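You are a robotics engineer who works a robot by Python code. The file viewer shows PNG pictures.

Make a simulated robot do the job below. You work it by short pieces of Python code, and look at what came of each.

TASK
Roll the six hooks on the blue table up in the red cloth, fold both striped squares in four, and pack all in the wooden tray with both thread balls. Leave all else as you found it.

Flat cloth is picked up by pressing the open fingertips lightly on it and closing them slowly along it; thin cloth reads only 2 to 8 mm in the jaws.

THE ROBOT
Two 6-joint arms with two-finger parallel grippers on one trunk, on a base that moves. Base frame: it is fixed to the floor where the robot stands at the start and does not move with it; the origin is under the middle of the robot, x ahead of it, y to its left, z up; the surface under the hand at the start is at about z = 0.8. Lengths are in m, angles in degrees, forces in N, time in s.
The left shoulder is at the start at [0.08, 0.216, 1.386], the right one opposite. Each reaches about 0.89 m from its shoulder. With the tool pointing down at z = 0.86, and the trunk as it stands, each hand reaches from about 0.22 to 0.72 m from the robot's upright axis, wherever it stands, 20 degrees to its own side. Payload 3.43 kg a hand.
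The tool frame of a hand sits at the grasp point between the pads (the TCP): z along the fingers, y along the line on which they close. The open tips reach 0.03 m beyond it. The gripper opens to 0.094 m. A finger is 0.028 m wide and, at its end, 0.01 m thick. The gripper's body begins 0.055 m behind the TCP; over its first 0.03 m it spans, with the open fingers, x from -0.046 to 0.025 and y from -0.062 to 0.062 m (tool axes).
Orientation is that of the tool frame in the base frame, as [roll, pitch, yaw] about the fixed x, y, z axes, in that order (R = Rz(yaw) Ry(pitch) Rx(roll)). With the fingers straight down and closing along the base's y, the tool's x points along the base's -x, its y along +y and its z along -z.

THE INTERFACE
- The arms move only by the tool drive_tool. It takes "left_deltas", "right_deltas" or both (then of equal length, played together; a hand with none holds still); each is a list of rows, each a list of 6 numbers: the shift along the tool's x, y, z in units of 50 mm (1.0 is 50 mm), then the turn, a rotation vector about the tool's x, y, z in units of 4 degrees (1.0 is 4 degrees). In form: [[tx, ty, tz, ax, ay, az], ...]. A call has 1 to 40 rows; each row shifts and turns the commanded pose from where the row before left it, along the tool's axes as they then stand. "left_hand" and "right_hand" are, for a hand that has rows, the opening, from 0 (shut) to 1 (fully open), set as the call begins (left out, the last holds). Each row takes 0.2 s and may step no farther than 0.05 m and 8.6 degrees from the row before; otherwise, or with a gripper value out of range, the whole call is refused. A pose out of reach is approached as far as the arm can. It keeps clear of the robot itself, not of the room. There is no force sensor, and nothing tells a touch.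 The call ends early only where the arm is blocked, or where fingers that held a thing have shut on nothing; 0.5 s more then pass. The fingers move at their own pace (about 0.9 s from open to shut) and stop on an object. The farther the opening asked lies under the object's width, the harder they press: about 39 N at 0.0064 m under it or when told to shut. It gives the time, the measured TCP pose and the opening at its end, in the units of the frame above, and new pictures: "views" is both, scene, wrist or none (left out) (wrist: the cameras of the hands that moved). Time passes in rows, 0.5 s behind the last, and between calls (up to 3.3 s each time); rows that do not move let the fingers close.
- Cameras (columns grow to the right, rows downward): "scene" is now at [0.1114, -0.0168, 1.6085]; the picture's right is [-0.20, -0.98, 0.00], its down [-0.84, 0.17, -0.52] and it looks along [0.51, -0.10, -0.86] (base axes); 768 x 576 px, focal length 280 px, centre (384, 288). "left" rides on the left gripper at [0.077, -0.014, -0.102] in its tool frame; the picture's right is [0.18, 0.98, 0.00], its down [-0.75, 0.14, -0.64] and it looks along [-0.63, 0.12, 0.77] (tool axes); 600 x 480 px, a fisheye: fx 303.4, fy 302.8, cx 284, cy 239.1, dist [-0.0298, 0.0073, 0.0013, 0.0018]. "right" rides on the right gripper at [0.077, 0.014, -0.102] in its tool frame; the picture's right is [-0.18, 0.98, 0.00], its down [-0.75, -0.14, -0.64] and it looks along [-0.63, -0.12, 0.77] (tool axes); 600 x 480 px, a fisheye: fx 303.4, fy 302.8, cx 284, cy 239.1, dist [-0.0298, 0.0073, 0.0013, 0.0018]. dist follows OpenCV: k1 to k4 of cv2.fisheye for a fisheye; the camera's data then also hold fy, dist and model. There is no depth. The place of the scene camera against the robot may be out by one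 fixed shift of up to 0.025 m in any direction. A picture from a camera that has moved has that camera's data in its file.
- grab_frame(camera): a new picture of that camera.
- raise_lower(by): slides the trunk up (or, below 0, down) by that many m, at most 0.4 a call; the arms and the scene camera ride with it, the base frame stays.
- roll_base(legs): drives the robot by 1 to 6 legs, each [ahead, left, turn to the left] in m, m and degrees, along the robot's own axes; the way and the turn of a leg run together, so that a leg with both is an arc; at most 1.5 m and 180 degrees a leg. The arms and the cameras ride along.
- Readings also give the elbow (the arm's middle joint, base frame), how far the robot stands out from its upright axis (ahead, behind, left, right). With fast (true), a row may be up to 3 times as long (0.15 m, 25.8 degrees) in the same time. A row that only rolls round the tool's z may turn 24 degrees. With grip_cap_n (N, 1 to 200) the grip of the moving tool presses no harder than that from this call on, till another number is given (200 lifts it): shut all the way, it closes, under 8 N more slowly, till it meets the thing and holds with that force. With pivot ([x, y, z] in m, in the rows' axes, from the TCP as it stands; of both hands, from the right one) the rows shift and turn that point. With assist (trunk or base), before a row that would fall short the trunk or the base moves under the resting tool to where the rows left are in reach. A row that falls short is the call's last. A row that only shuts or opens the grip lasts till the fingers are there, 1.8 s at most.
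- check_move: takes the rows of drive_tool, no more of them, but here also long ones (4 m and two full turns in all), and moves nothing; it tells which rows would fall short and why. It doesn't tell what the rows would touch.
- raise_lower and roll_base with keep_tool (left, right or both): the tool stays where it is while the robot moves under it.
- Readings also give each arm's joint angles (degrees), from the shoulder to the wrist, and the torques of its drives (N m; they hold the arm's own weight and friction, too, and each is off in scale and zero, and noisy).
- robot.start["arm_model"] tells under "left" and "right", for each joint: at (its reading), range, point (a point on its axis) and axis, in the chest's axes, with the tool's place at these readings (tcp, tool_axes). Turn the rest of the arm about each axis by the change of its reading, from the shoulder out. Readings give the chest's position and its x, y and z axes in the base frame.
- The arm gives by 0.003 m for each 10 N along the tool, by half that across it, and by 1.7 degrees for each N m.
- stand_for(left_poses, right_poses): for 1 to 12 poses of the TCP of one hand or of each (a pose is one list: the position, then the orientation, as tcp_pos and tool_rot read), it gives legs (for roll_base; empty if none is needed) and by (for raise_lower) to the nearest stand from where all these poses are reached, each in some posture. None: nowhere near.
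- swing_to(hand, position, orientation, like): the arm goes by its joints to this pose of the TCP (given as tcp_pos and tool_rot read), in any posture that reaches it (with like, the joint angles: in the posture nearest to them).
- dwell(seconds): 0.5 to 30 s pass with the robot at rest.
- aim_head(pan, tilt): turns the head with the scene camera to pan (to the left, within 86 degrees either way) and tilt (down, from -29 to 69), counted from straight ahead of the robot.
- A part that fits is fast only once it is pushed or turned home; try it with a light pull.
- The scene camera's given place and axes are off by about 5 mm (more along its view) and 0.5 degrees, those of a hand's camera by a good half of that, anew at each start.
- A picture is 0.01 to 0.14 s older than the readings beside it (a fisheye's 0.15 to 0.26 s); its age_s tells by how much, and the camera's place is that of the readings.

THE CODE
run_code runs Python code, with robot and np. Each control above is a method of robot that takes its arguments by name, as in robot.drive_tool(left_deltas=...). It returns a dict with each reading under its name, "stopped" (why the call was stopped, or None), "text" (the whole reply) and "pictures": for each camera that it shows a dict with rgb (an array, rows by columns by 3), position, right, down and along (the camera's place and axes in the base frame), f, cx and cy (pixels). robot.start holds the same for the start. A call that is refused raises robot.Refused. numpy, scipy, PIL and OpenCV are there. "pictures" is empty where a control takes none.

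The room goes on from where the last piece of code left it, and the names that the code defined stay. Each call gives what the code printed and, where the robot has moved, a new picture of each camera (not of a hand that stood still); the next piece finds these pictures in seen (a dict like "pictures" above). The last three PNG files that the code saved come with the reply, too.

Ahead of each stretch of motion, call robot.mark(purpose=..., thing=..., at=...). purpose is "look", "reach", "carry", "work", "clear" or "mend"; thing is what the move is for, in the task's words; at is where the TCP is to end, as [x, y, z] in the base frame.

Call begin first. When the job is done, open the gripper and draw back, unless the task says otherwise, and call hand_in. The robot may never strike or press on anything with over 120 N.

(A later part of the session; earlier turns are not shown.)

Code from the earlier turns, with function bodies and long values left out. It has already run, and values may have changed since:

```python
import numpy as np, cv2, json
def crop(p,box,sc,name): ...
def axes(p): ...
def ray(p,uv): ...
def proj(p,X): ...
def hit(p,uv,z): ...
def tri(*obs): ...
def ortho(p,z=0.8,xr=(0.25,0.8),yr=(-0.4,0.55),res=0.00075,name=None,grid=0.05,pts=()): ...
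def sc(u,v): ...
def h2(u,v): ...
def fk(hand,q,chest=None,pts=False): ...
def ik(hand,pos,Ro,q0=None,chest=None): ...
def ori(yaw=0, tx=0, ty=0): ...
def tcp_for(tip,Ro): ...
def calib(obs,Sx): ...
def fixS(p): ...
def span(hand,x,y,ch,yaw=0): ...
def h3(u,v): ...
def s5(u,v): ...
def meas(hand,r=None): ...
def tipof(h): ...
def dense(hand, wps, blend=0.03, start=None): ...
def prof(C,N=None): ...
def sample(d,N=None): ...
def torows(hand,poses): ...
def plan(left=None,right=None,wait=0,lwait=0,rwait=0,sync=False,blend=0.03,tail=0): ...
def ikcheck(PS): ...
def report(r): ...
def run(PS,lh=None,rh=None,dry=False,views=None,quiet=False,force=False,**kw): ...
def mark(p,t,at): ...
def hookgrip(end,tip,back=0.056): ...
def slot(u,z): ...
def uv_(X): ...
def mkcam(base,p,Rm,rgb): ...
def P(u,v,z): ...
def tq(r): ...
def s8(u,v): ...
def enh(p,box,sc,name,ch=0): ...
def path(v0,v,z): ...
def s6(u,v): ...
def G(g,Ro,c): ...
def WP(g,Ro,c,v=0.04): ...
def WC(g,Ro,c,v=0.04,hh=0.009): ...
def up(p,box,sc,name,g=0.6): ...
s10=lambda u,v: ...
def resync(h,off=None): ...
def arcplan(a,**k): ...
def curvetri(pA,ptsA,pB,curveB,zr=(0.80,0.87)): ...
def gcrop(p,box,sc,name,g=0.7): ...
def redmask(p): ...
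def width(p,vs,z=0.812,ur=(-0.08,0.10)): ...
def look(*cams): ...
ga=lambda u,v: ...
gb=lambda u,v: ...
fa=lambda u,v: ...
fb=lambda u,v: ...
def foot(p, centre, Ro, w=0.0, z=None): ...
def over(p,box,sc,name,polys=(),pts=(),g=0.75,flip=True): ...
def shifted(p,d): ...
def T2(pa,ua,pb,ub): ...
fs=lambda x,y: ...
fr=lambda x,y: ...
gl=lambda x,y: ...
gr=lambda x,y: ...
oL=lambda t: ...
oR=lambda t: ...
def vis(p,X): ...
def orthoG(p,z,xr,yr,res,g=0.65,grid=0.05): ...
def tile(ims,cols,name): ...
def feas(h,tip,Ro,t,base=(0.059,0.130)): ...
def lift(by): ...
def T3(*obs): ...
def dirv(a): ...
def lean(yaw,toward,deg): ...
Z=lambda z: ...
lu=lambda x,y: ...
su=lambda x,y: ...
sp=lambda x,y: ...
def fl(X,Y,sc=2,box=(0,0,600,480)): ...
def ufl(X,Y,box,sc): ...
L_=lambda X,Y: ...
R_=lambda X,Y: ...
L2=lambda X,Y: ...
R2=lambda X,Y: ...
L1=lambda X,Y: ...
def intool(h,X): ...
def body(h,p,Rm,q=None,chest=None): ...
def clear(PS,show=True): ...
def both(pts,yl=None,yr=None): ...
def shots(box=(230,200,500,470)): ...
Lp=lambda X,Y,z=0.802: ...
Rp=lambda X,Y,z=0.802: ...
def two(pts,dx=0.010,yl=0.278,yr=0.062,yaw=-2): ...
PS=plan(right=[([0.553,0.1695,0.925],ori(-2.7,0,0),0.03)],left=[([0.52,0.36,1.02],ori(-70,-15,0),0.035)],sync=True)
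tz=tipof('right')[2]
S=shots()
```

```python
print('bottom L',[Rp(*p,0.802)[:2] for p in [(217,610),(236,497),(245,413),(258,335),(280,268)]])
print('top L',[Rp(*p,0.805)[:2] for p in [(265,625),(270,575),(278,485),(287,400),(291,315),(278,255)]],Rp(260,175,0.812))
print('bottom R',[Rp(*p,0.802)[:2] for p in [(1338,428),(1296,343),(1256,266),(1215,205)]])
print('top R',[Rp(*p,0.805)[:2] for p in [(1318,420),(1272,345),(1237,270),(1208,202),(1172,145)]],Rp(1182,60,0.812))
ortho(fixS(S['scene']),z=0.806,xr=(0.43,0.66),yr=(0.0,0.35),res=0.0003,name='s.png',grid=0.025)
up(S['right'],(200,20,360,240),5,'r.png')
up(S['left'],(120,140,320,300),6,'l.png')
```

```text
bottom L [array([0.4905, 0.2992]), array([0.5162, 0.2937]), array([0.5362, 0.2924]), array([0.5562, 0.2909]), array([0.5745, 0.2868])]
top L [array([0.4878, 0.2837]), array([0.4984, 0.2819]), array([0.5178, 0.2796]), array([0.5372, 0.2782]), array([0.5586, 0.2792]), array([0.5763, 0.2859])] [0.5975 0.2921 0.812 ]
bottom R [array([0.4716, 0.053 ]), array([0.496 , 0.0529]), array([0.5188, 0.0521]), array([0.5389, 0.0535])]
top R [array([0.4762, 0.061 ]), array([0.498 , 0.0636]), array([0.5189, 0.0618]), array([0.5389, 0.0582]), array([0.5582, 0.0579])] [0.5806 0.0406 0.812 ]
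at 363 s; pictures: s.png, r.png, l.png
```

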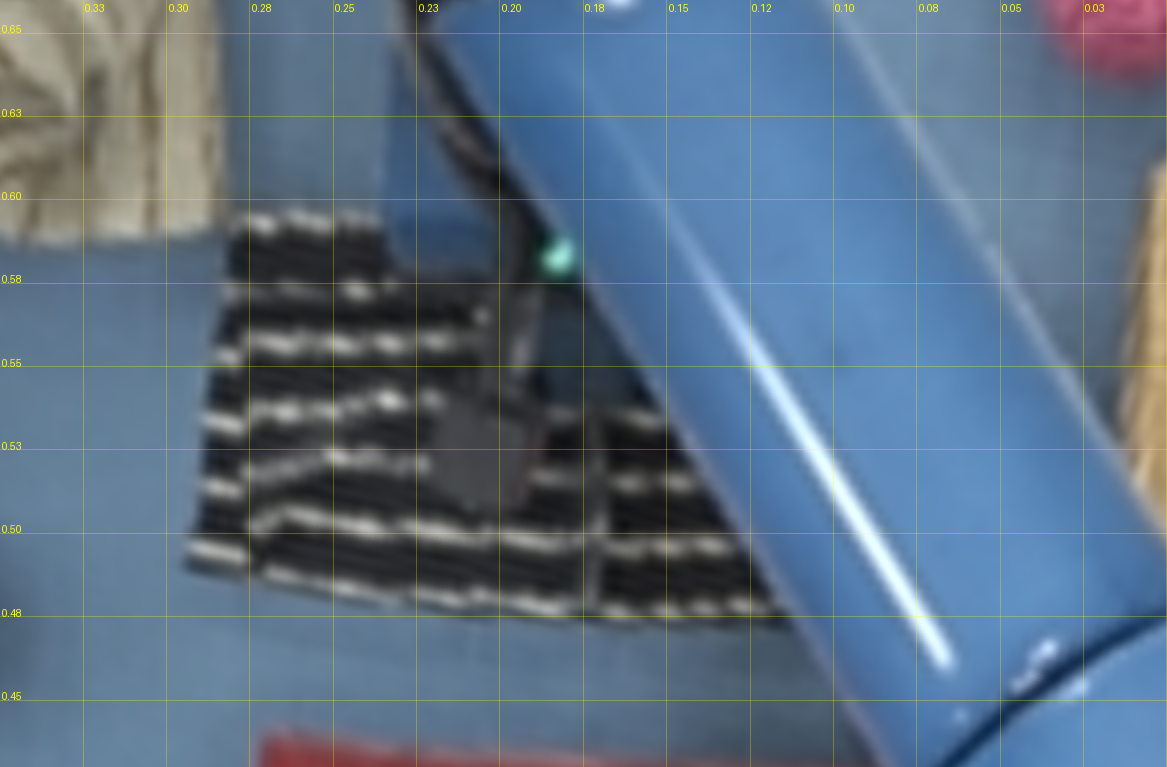

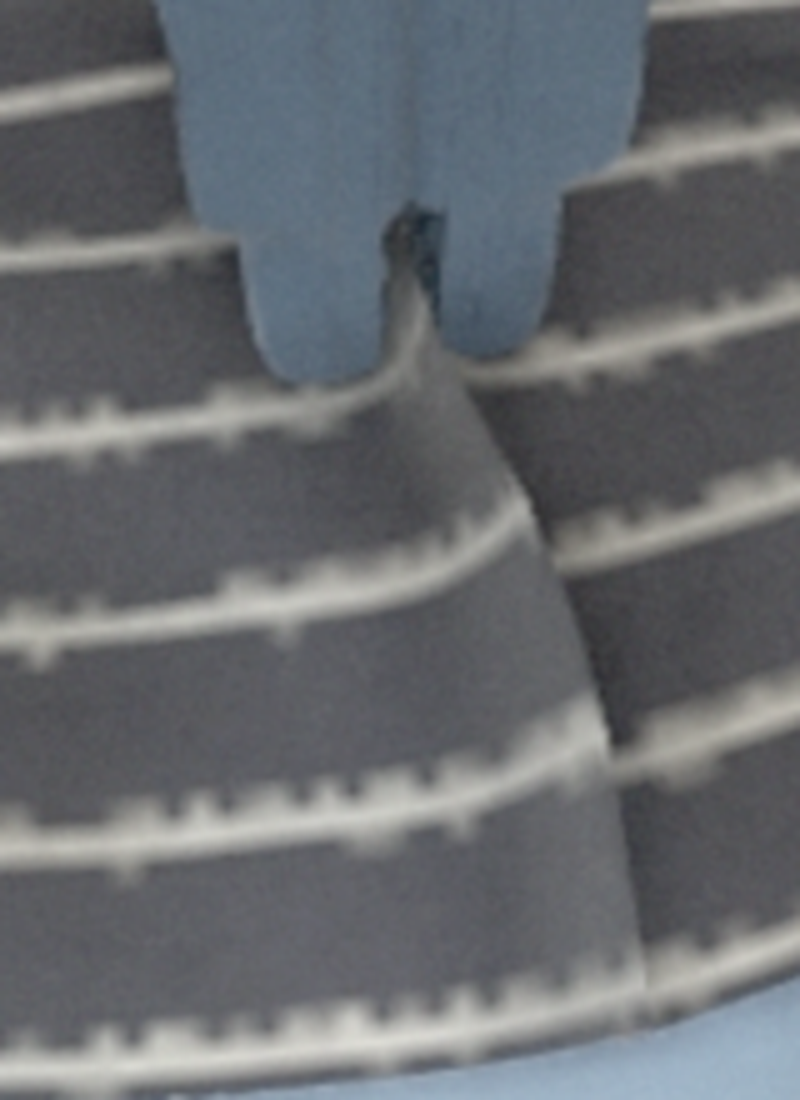

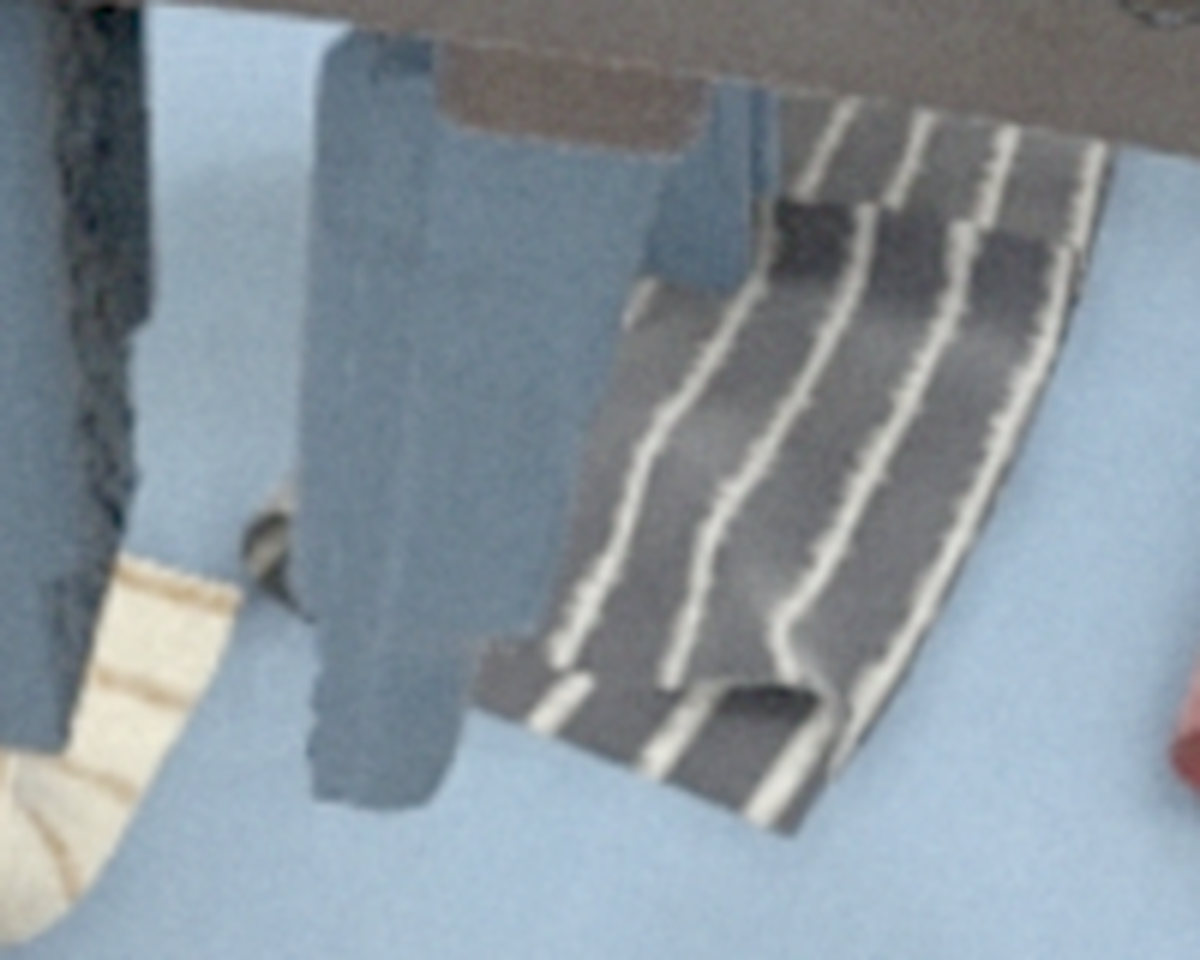

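```python
mark('mend','dark striped square',[0.576,0.1695,0.80])
RR=ori(-2.5,0,0)
run(plan(right=[],wait=1),rh=0.052,quiet=True)
run(plan(right=[([0.558,0.1703,0.812],RR,0.006),([0.575,0.1695,0.822],RR,0.008)],blend=0.006),rh=0.08)
S=shots()
```

```text
6 rows
left tip [0.5204 0.3609 0.9207] err mm [0.4 0.9 0.7] deg 0.1 w 0.0179 q [2.7, -3.0, 0.0, 118.8, 0.7, -100.8, -72.6]
right tip [0.5745 0.1705 0.8227] err mm [-0.5  0.9  0.7] deg 0.3 w 0.0798 q [-30.4, 25.1, 0.0, 65.1, 0.2, -90.2, 32.6]
t 365.4 stopped None chest [0.0595, 0.1302, 1.4063]
at 365 s; pictures: scene, right, s.png, l.png, r.png
```

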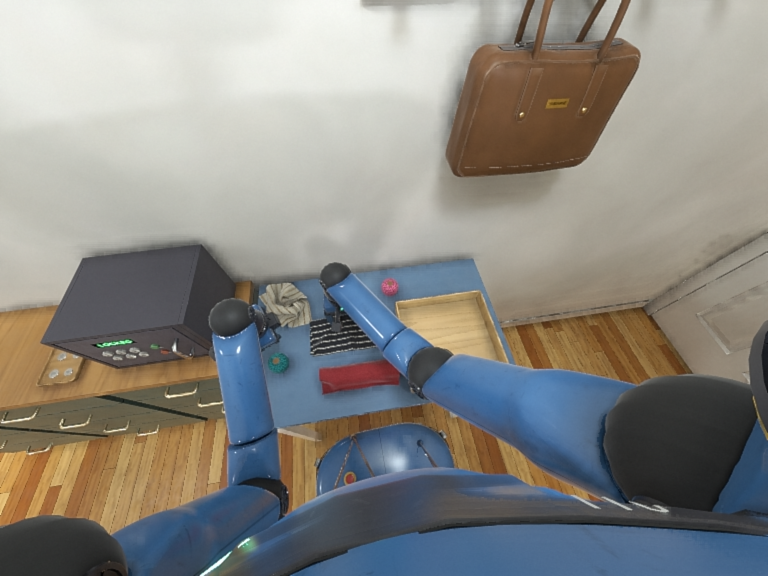

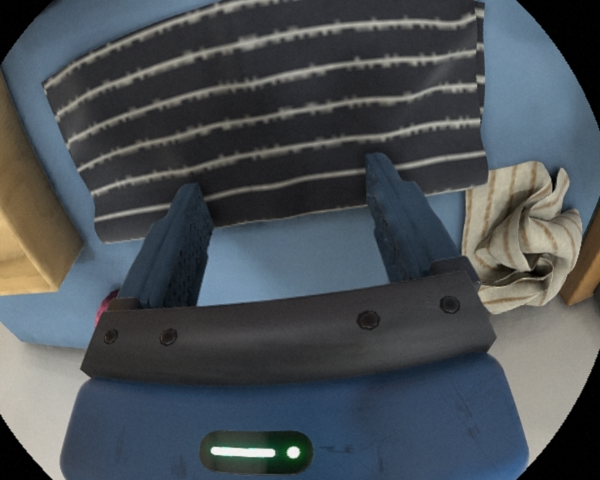

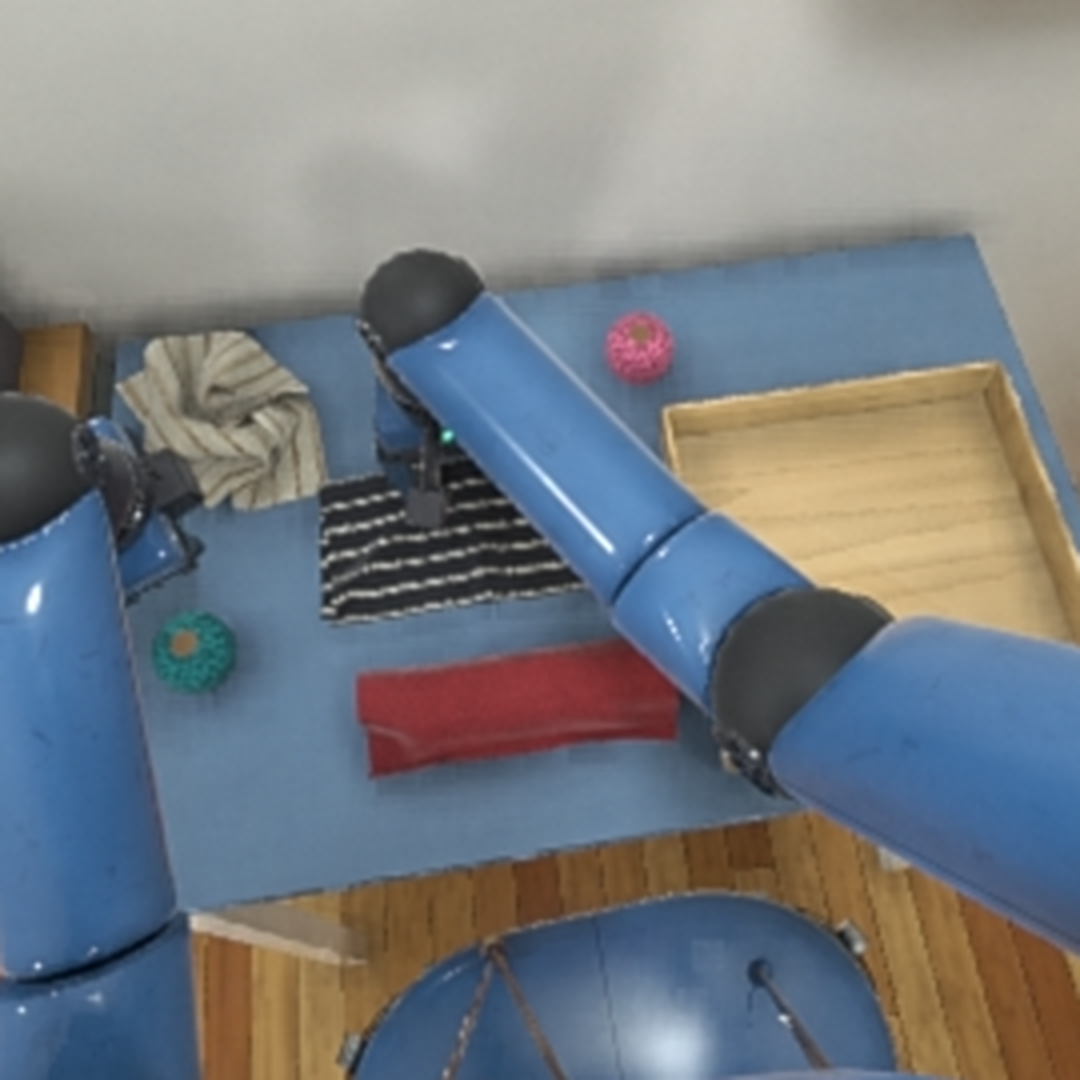

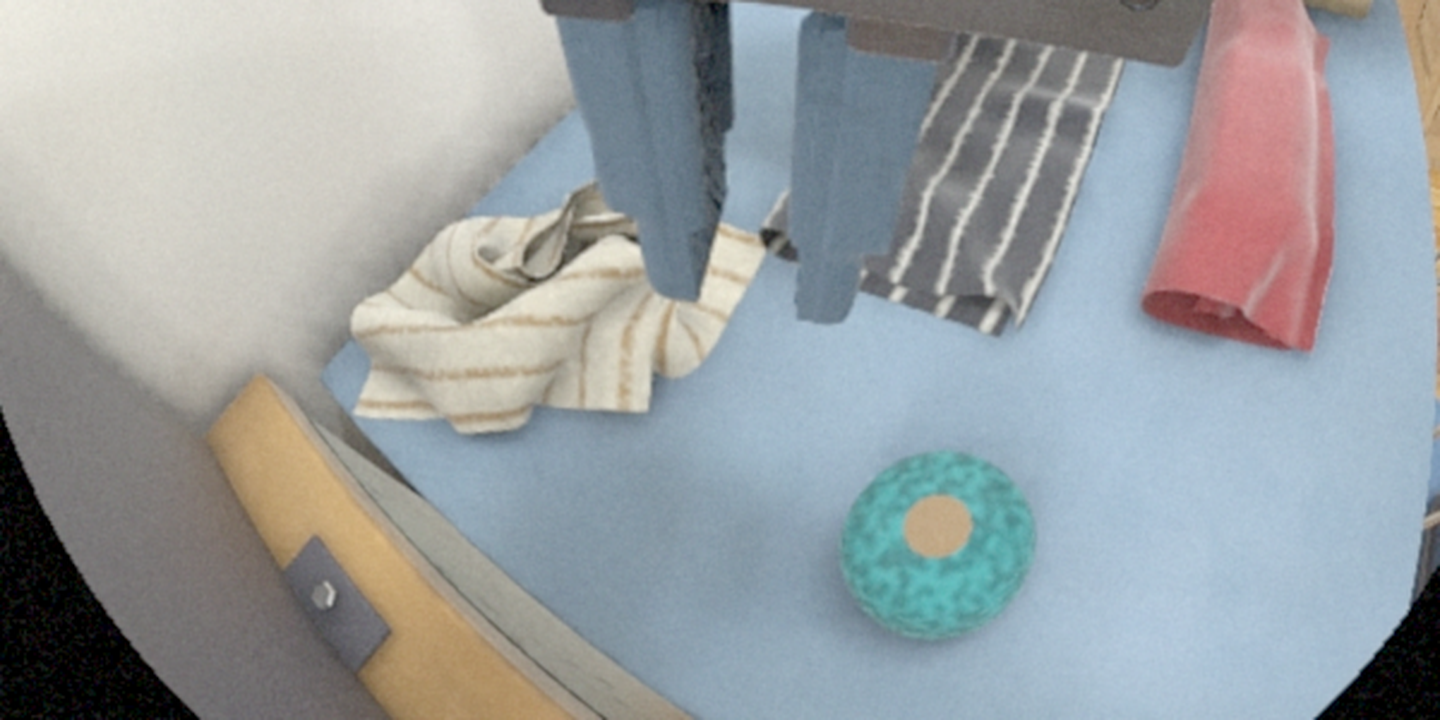

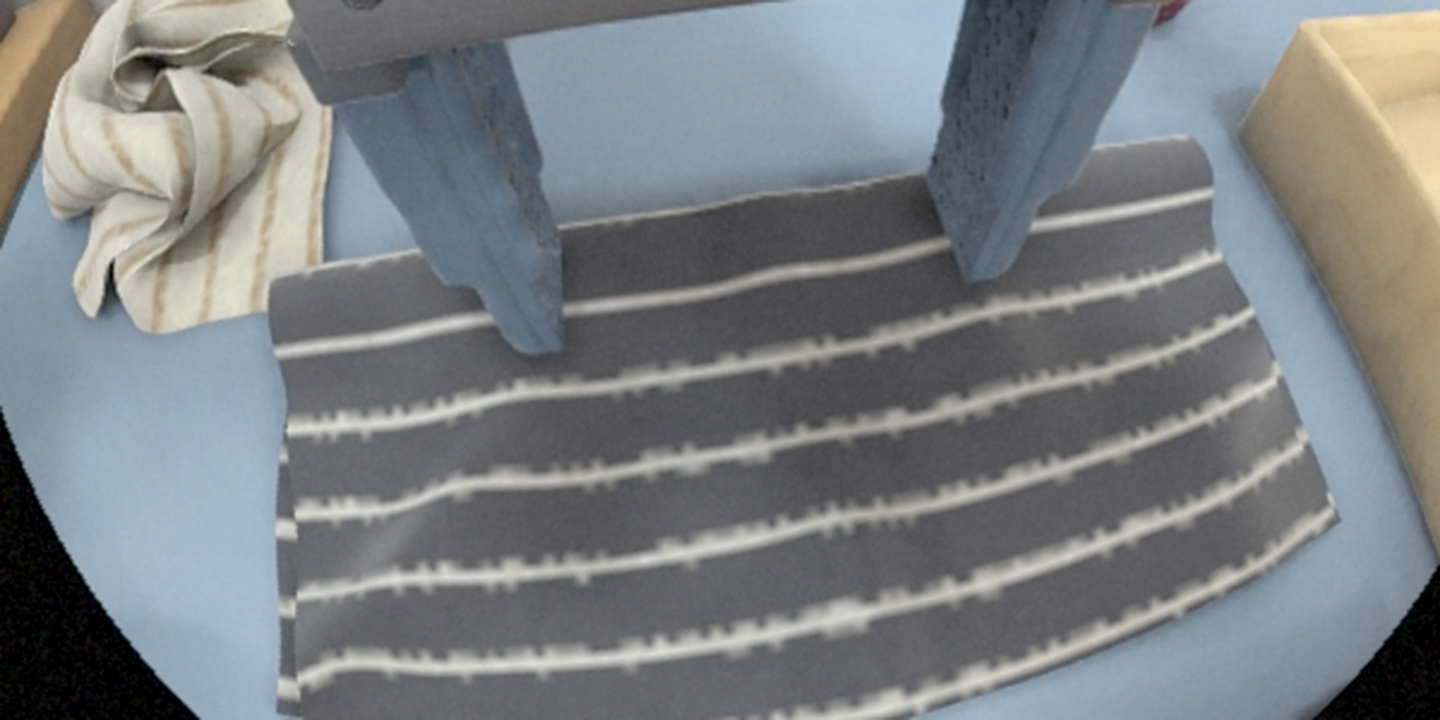

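```python
mids=[]
for a,b,z in [((275,352),(1212,192),0.810),((287,430),(1222,256),0.805),((296,514),(1253,313),0.805)]:
    A_,B_=Rp(*a,z),Rp(*b,z);print(A_,B_,(A_+B_)/2); mids.append((A_+B_)/2)
print('crease',Rp(750,198,0.813))
ym=float(np.mean([m[1] for m in mids]))-0.001; print(ym)
mark('work','dark striped square',[0.58,ym,0.80])
run(plan(right=[([0.580,ym,0.8001],RR,0.007)]))
run(plan(right=[],wait=1),rh=0,grip_cap_n=15)
S=shots()
```

```text
[0.5774 0.2937 0.81  ] [0.5695 0.0381 0.81  ] [0.5734 0.1659 0.81  ]
[0.5579 0.2914 0.805 ] [0.5517 0.0432 0.805 ] [0.5548 0.1673 0.805 ]
[0.5361 0.2881 0.805 ] [0.5325 0.0433 0.805 ] [0.5343 0.1657 0.805 ]
crease [0.5977 0.1669 0.813 ]
0.1652974637507266
5 rows
left tip [0.5197 0.361  0.921 ] err mm [-0.3  1.   1. ] deg 0.2 w 0.0179 q [2.7, -3.0, 0.0, 118.8, 0.7, -100.8, -72.6]
right tip [0.5785 0.1667 0.8019] err mm [-1.4  1.3  1.8] deg 0.3 w 0.0798 q [-29.7, 26.2, 0.0, 59.5, 0.1, -85.7, 32.0]
t 366.8 stopped None chest [0.0584, 0.1303, 1.4063]
1 rows
left tip [0.52   0.3607 0.9208] err mm [-0.   0.7  0.8] deg 0.2 w 0.0179 q [2.7, -3.0, 0.0, 118.8, 0.7, -100.8, -72.6]
right tip [0.5792 0.166  0.8019] err mm [-0.9  0.7  1.8] deg 0.4 w 0.0062 q [-29.8, 26.1, 0.0, 59.7, 0.0, -85.7, 31.9]
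t 371.1 stopped None chest [0.0589, 0.13, 1.4063]
at 372 s; pictures: scene, right, s.png, l.png, r.png
```

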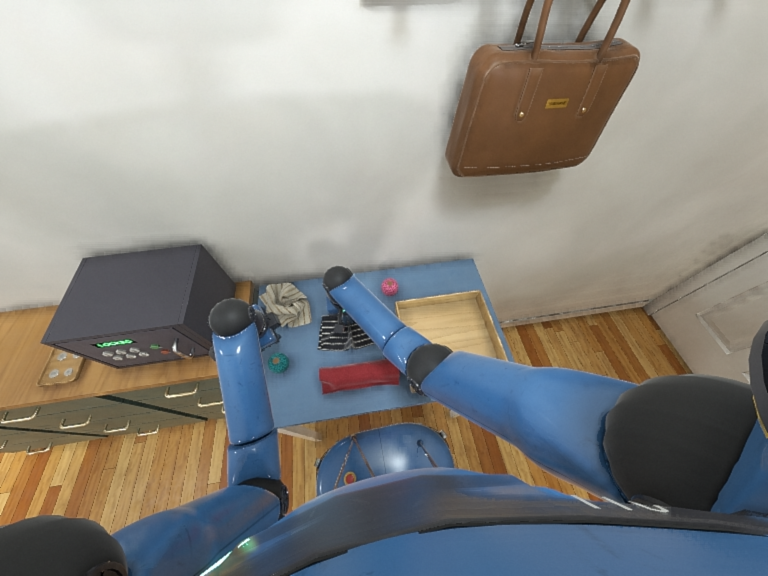

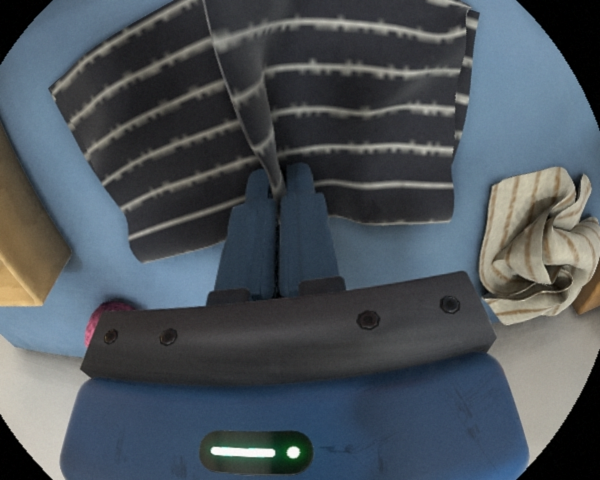

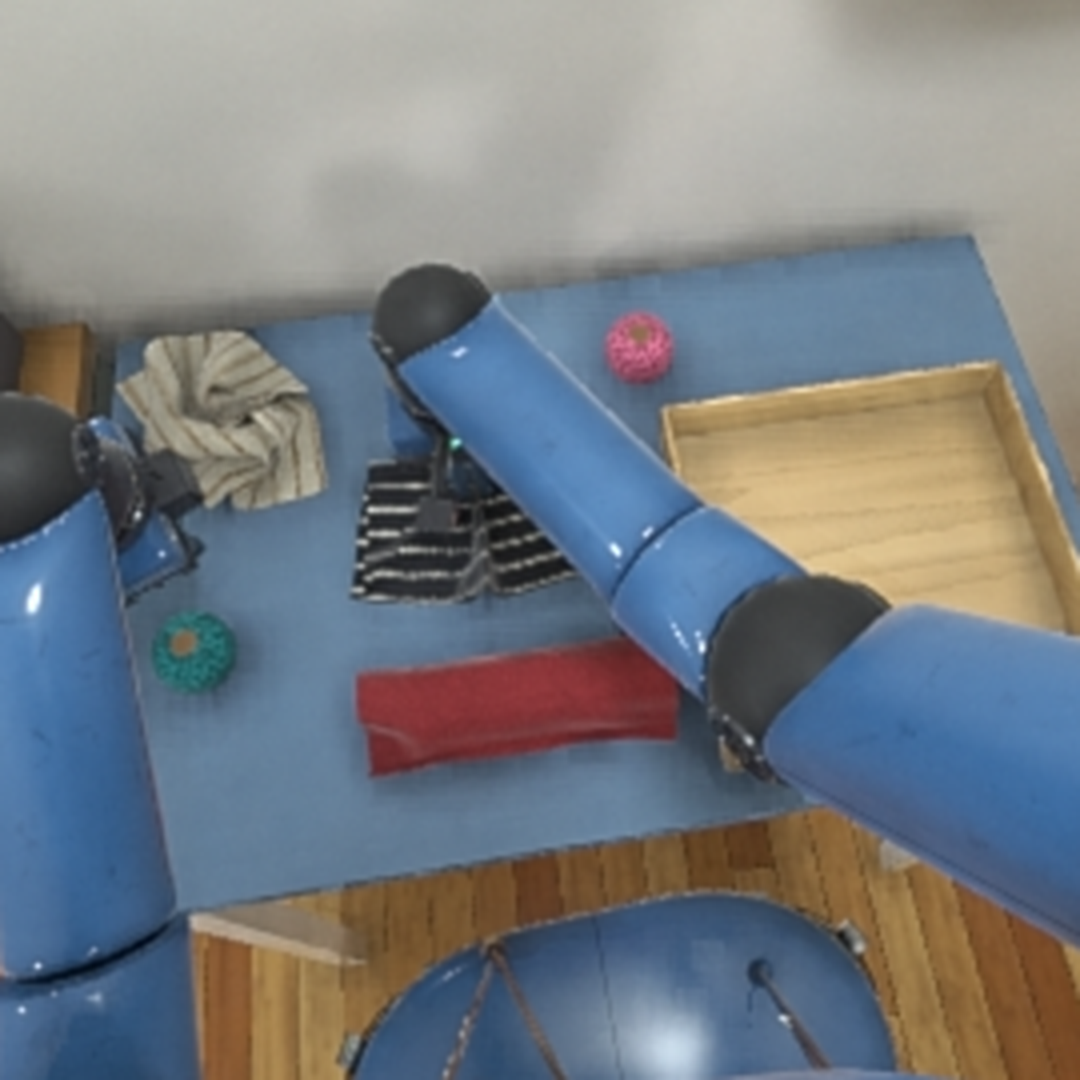

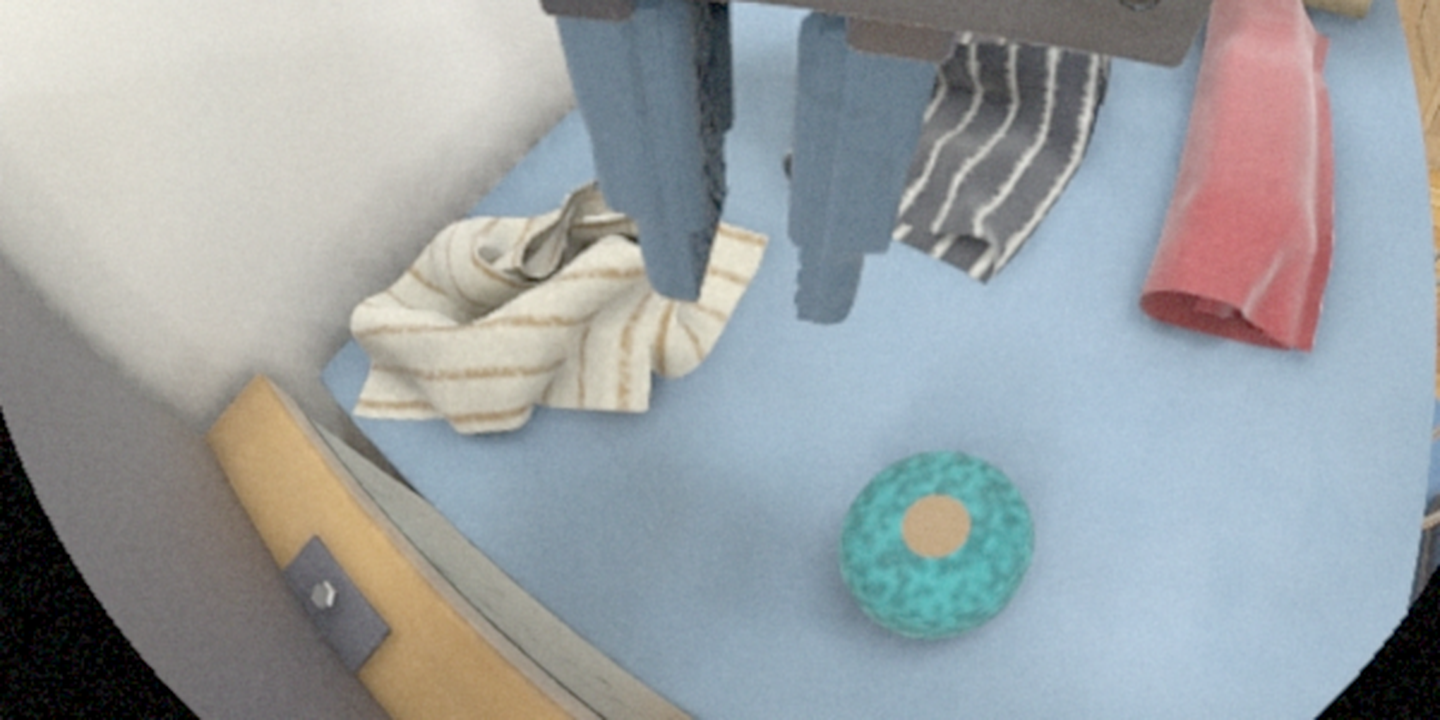

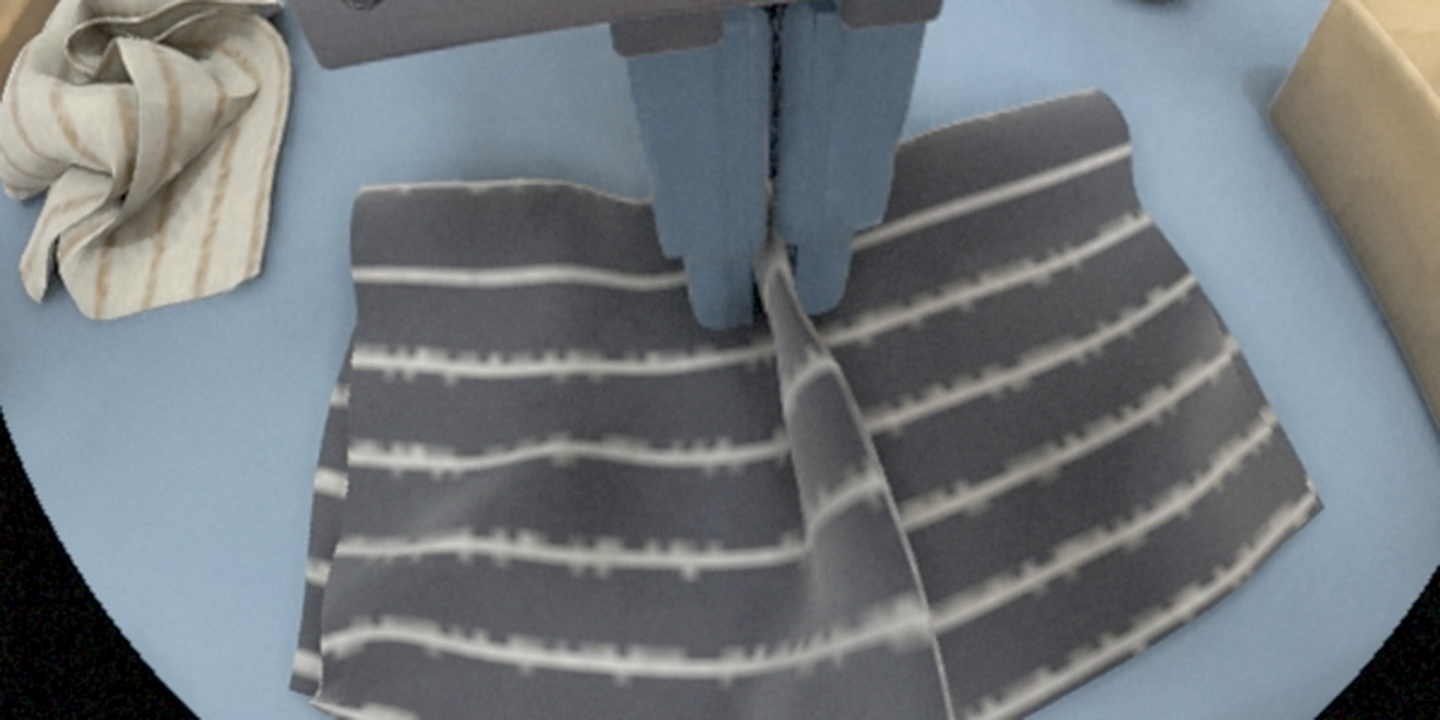

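```python
for a,b in [((352,272),(1130,148)),((352,355),(1145,215)),((350,453),(1192,280))]:
    A_,B_=Rp(*a,0.806),Rp(*b,0.806);print(A_,B_,(A_+B_)/2)
mark('work','dark striped square',[0.575,0.165,0.93])
run(plan(right=[([0.578,0.165,0.86],ori(-2.5,-5,0),0.015),([0.578,0.165,0.935],ori(-2.5,-15,0),0.02)],tail=1))
S=shots(); up(S['left'],(0,0,600,480),2,'l.png')
```

```text
[0.5908 0.2572 0.806 ] [0.5852 0.0674 0.806 ] [0.588  0.1623 0.806 ]
[0.5696 0.2555 0.806 ] [0.5657 0.0747 0.806 ] [0.5676 0.1651 0.806 ]
[0.5475 0.2553 0.806 ] [0.5459 0.0717 0.806 ] [0.5467 0.1635 0.806 ]
10 rows
left tip [0.5202 0.3608 0.9208] err mm [0.2 0.8 0.8] deg 0.1 w 0.0179 q [2.7, -3.0, 0.0, 118.8, 0.7, -100.8, -72.6]
right tip [0.5766 0.1653 0.9355] err mm [-1.3  0.2  0.5] deg 0.3 w 0.0062 q [-33.5, 17.7, 0.0, 95.4, -8.1, -100.3, 33.5]
t 373.8 stopped None chest [0.0592, 0.1301, 1.4063]
at 374 s; pictures: scene, right, s.png, r.png, l.png
```

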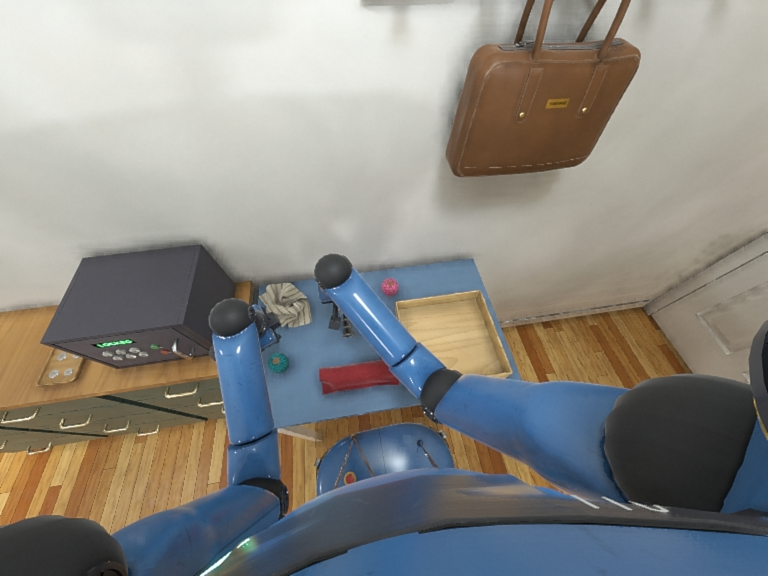

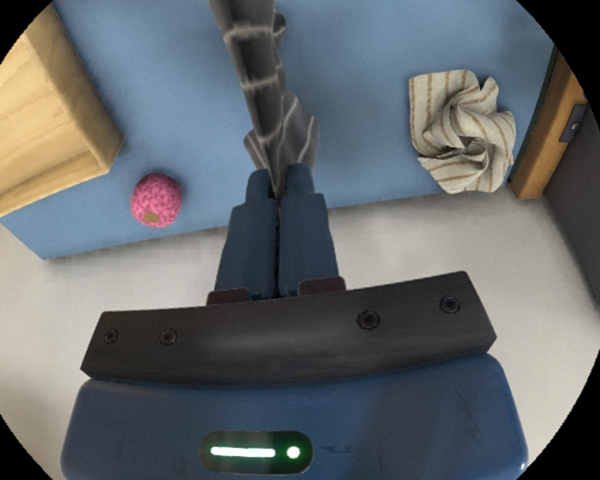

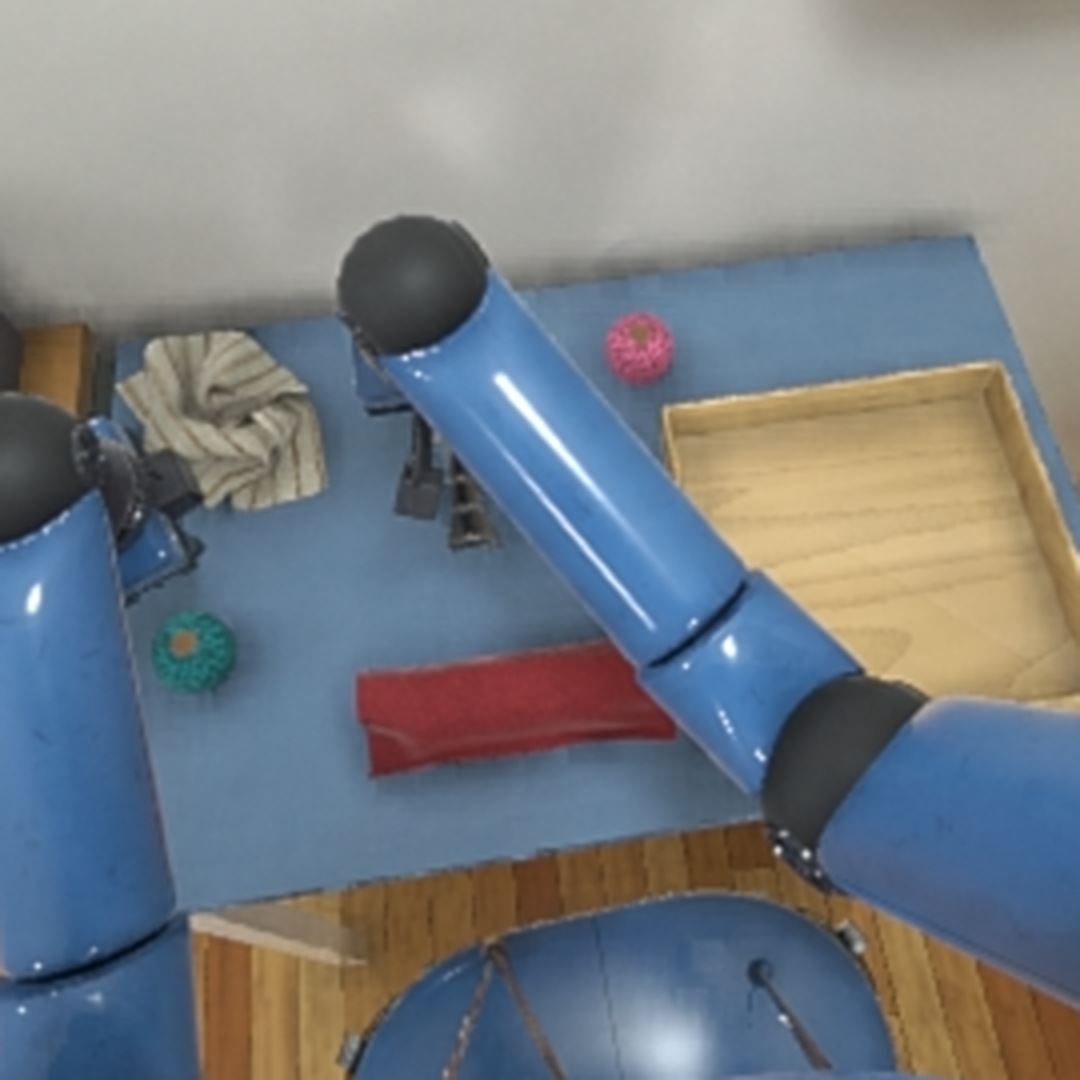

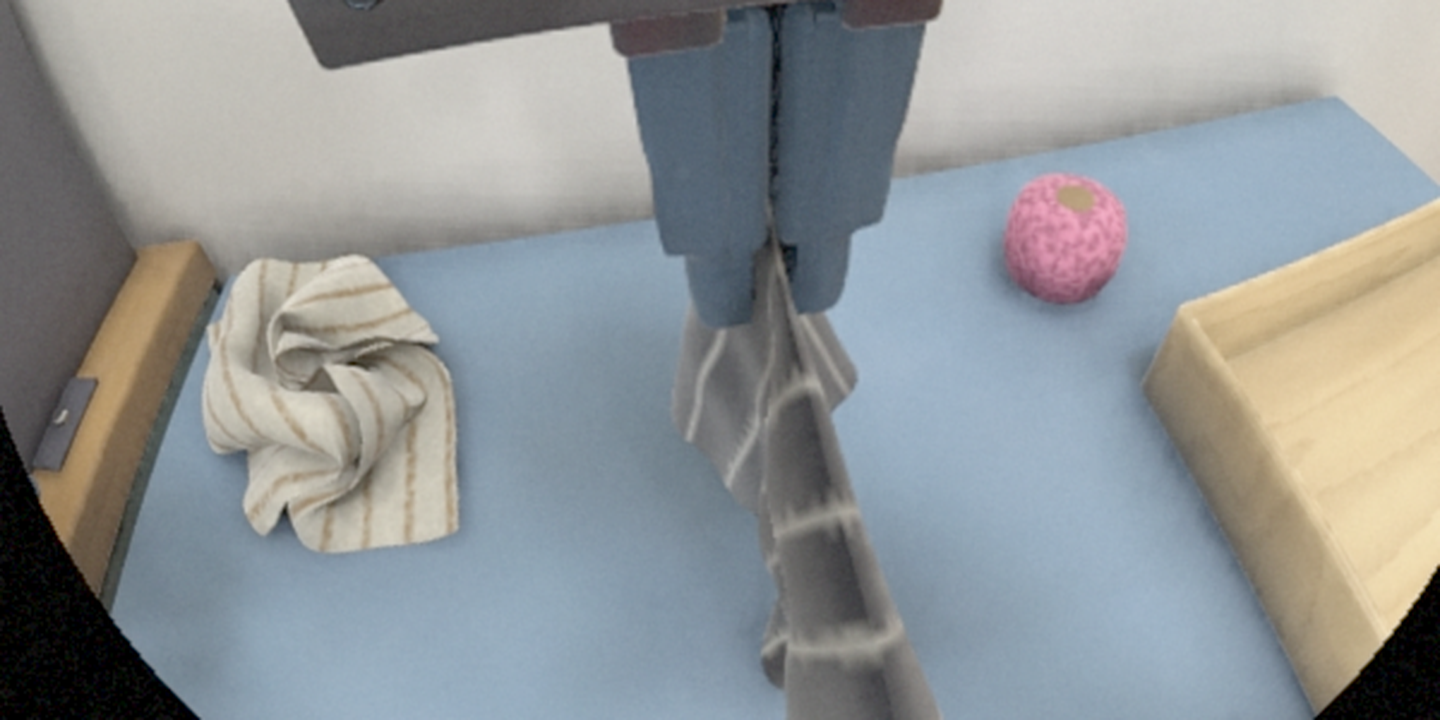

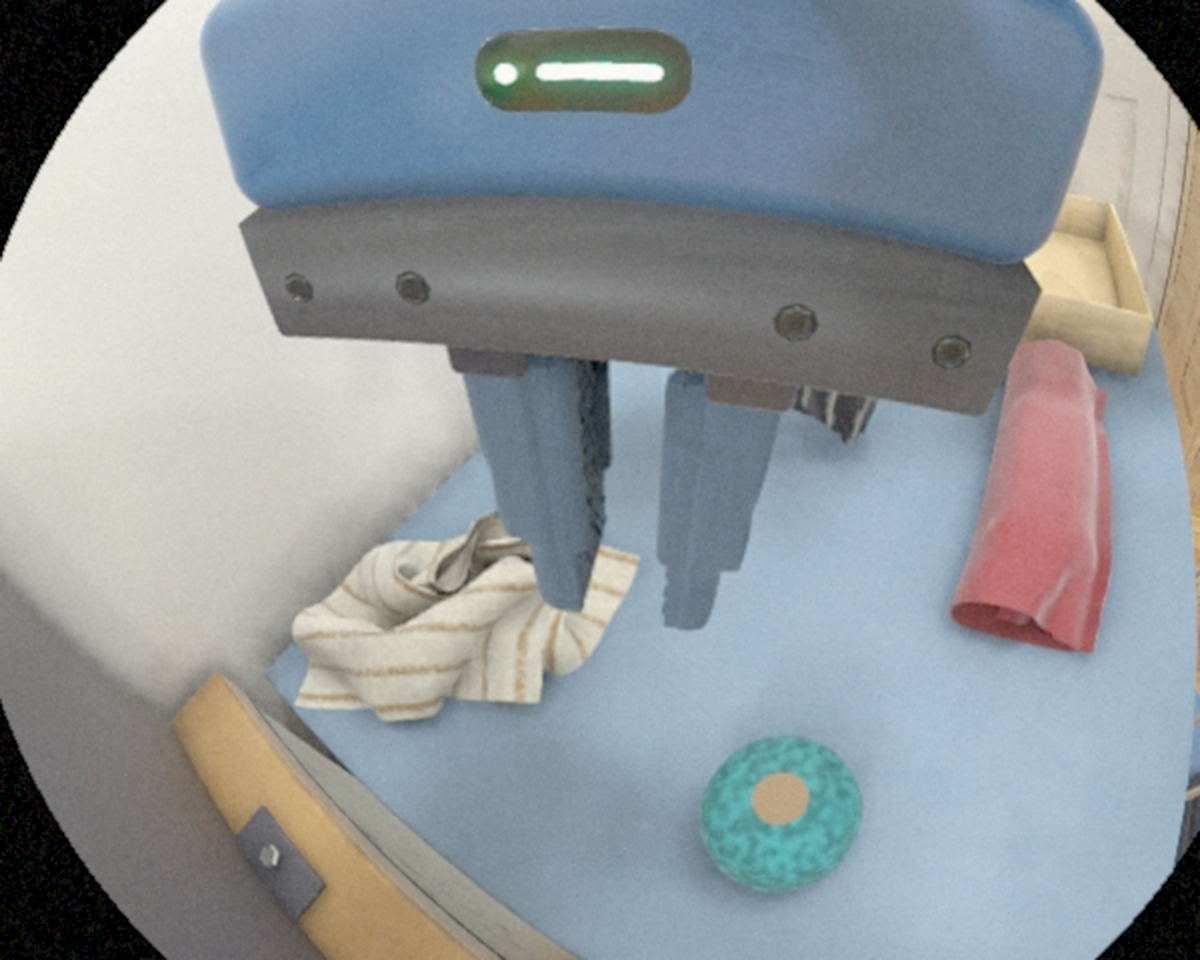

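```python
mark('carry','dark striped square',[0.652,0.17,0.816])
PS=plan(right=[([0.66,0.168,0.945],ori(45,-22,0),0.03),([0.712,0.172,0.915],ori(77,-30,0),0.02),([0.69,0.172,0.86],ori(77,-38,-4),0.014),([0.652,0.170,0.819],ori(77,-44,-8),0.012)],blend=0.025)
print(clear(PS,False))
run(PS)
S=shots(); up(S['right'],(100,0,450,300),4,'r.png')
```

```text
(0, np.float64(0.089), 'body', 'body', np.float64(0.206))
20 rows
left tip [0.5203 0.3609 0.9206] err mm [0.3 0.9 0.6] deg 0.1 w 0.0179 q [2.7, -3.0, 0.0, 118.8, 0.7, -100.8, -72.6]
right tip [0.6511 0.1708 0.8196] err mm [-0.8  0.7  0.6] deg 0.3 w 0.0062 q [-32.8, 10.8, 0.0, 73.2, -22.5, -43.8, -33.8]
t 379.1 stopped None chest [0.0595, 0.1302, 1.4063]
at 379 s; pictures: scene, right, s.png, l.png, r.png
```

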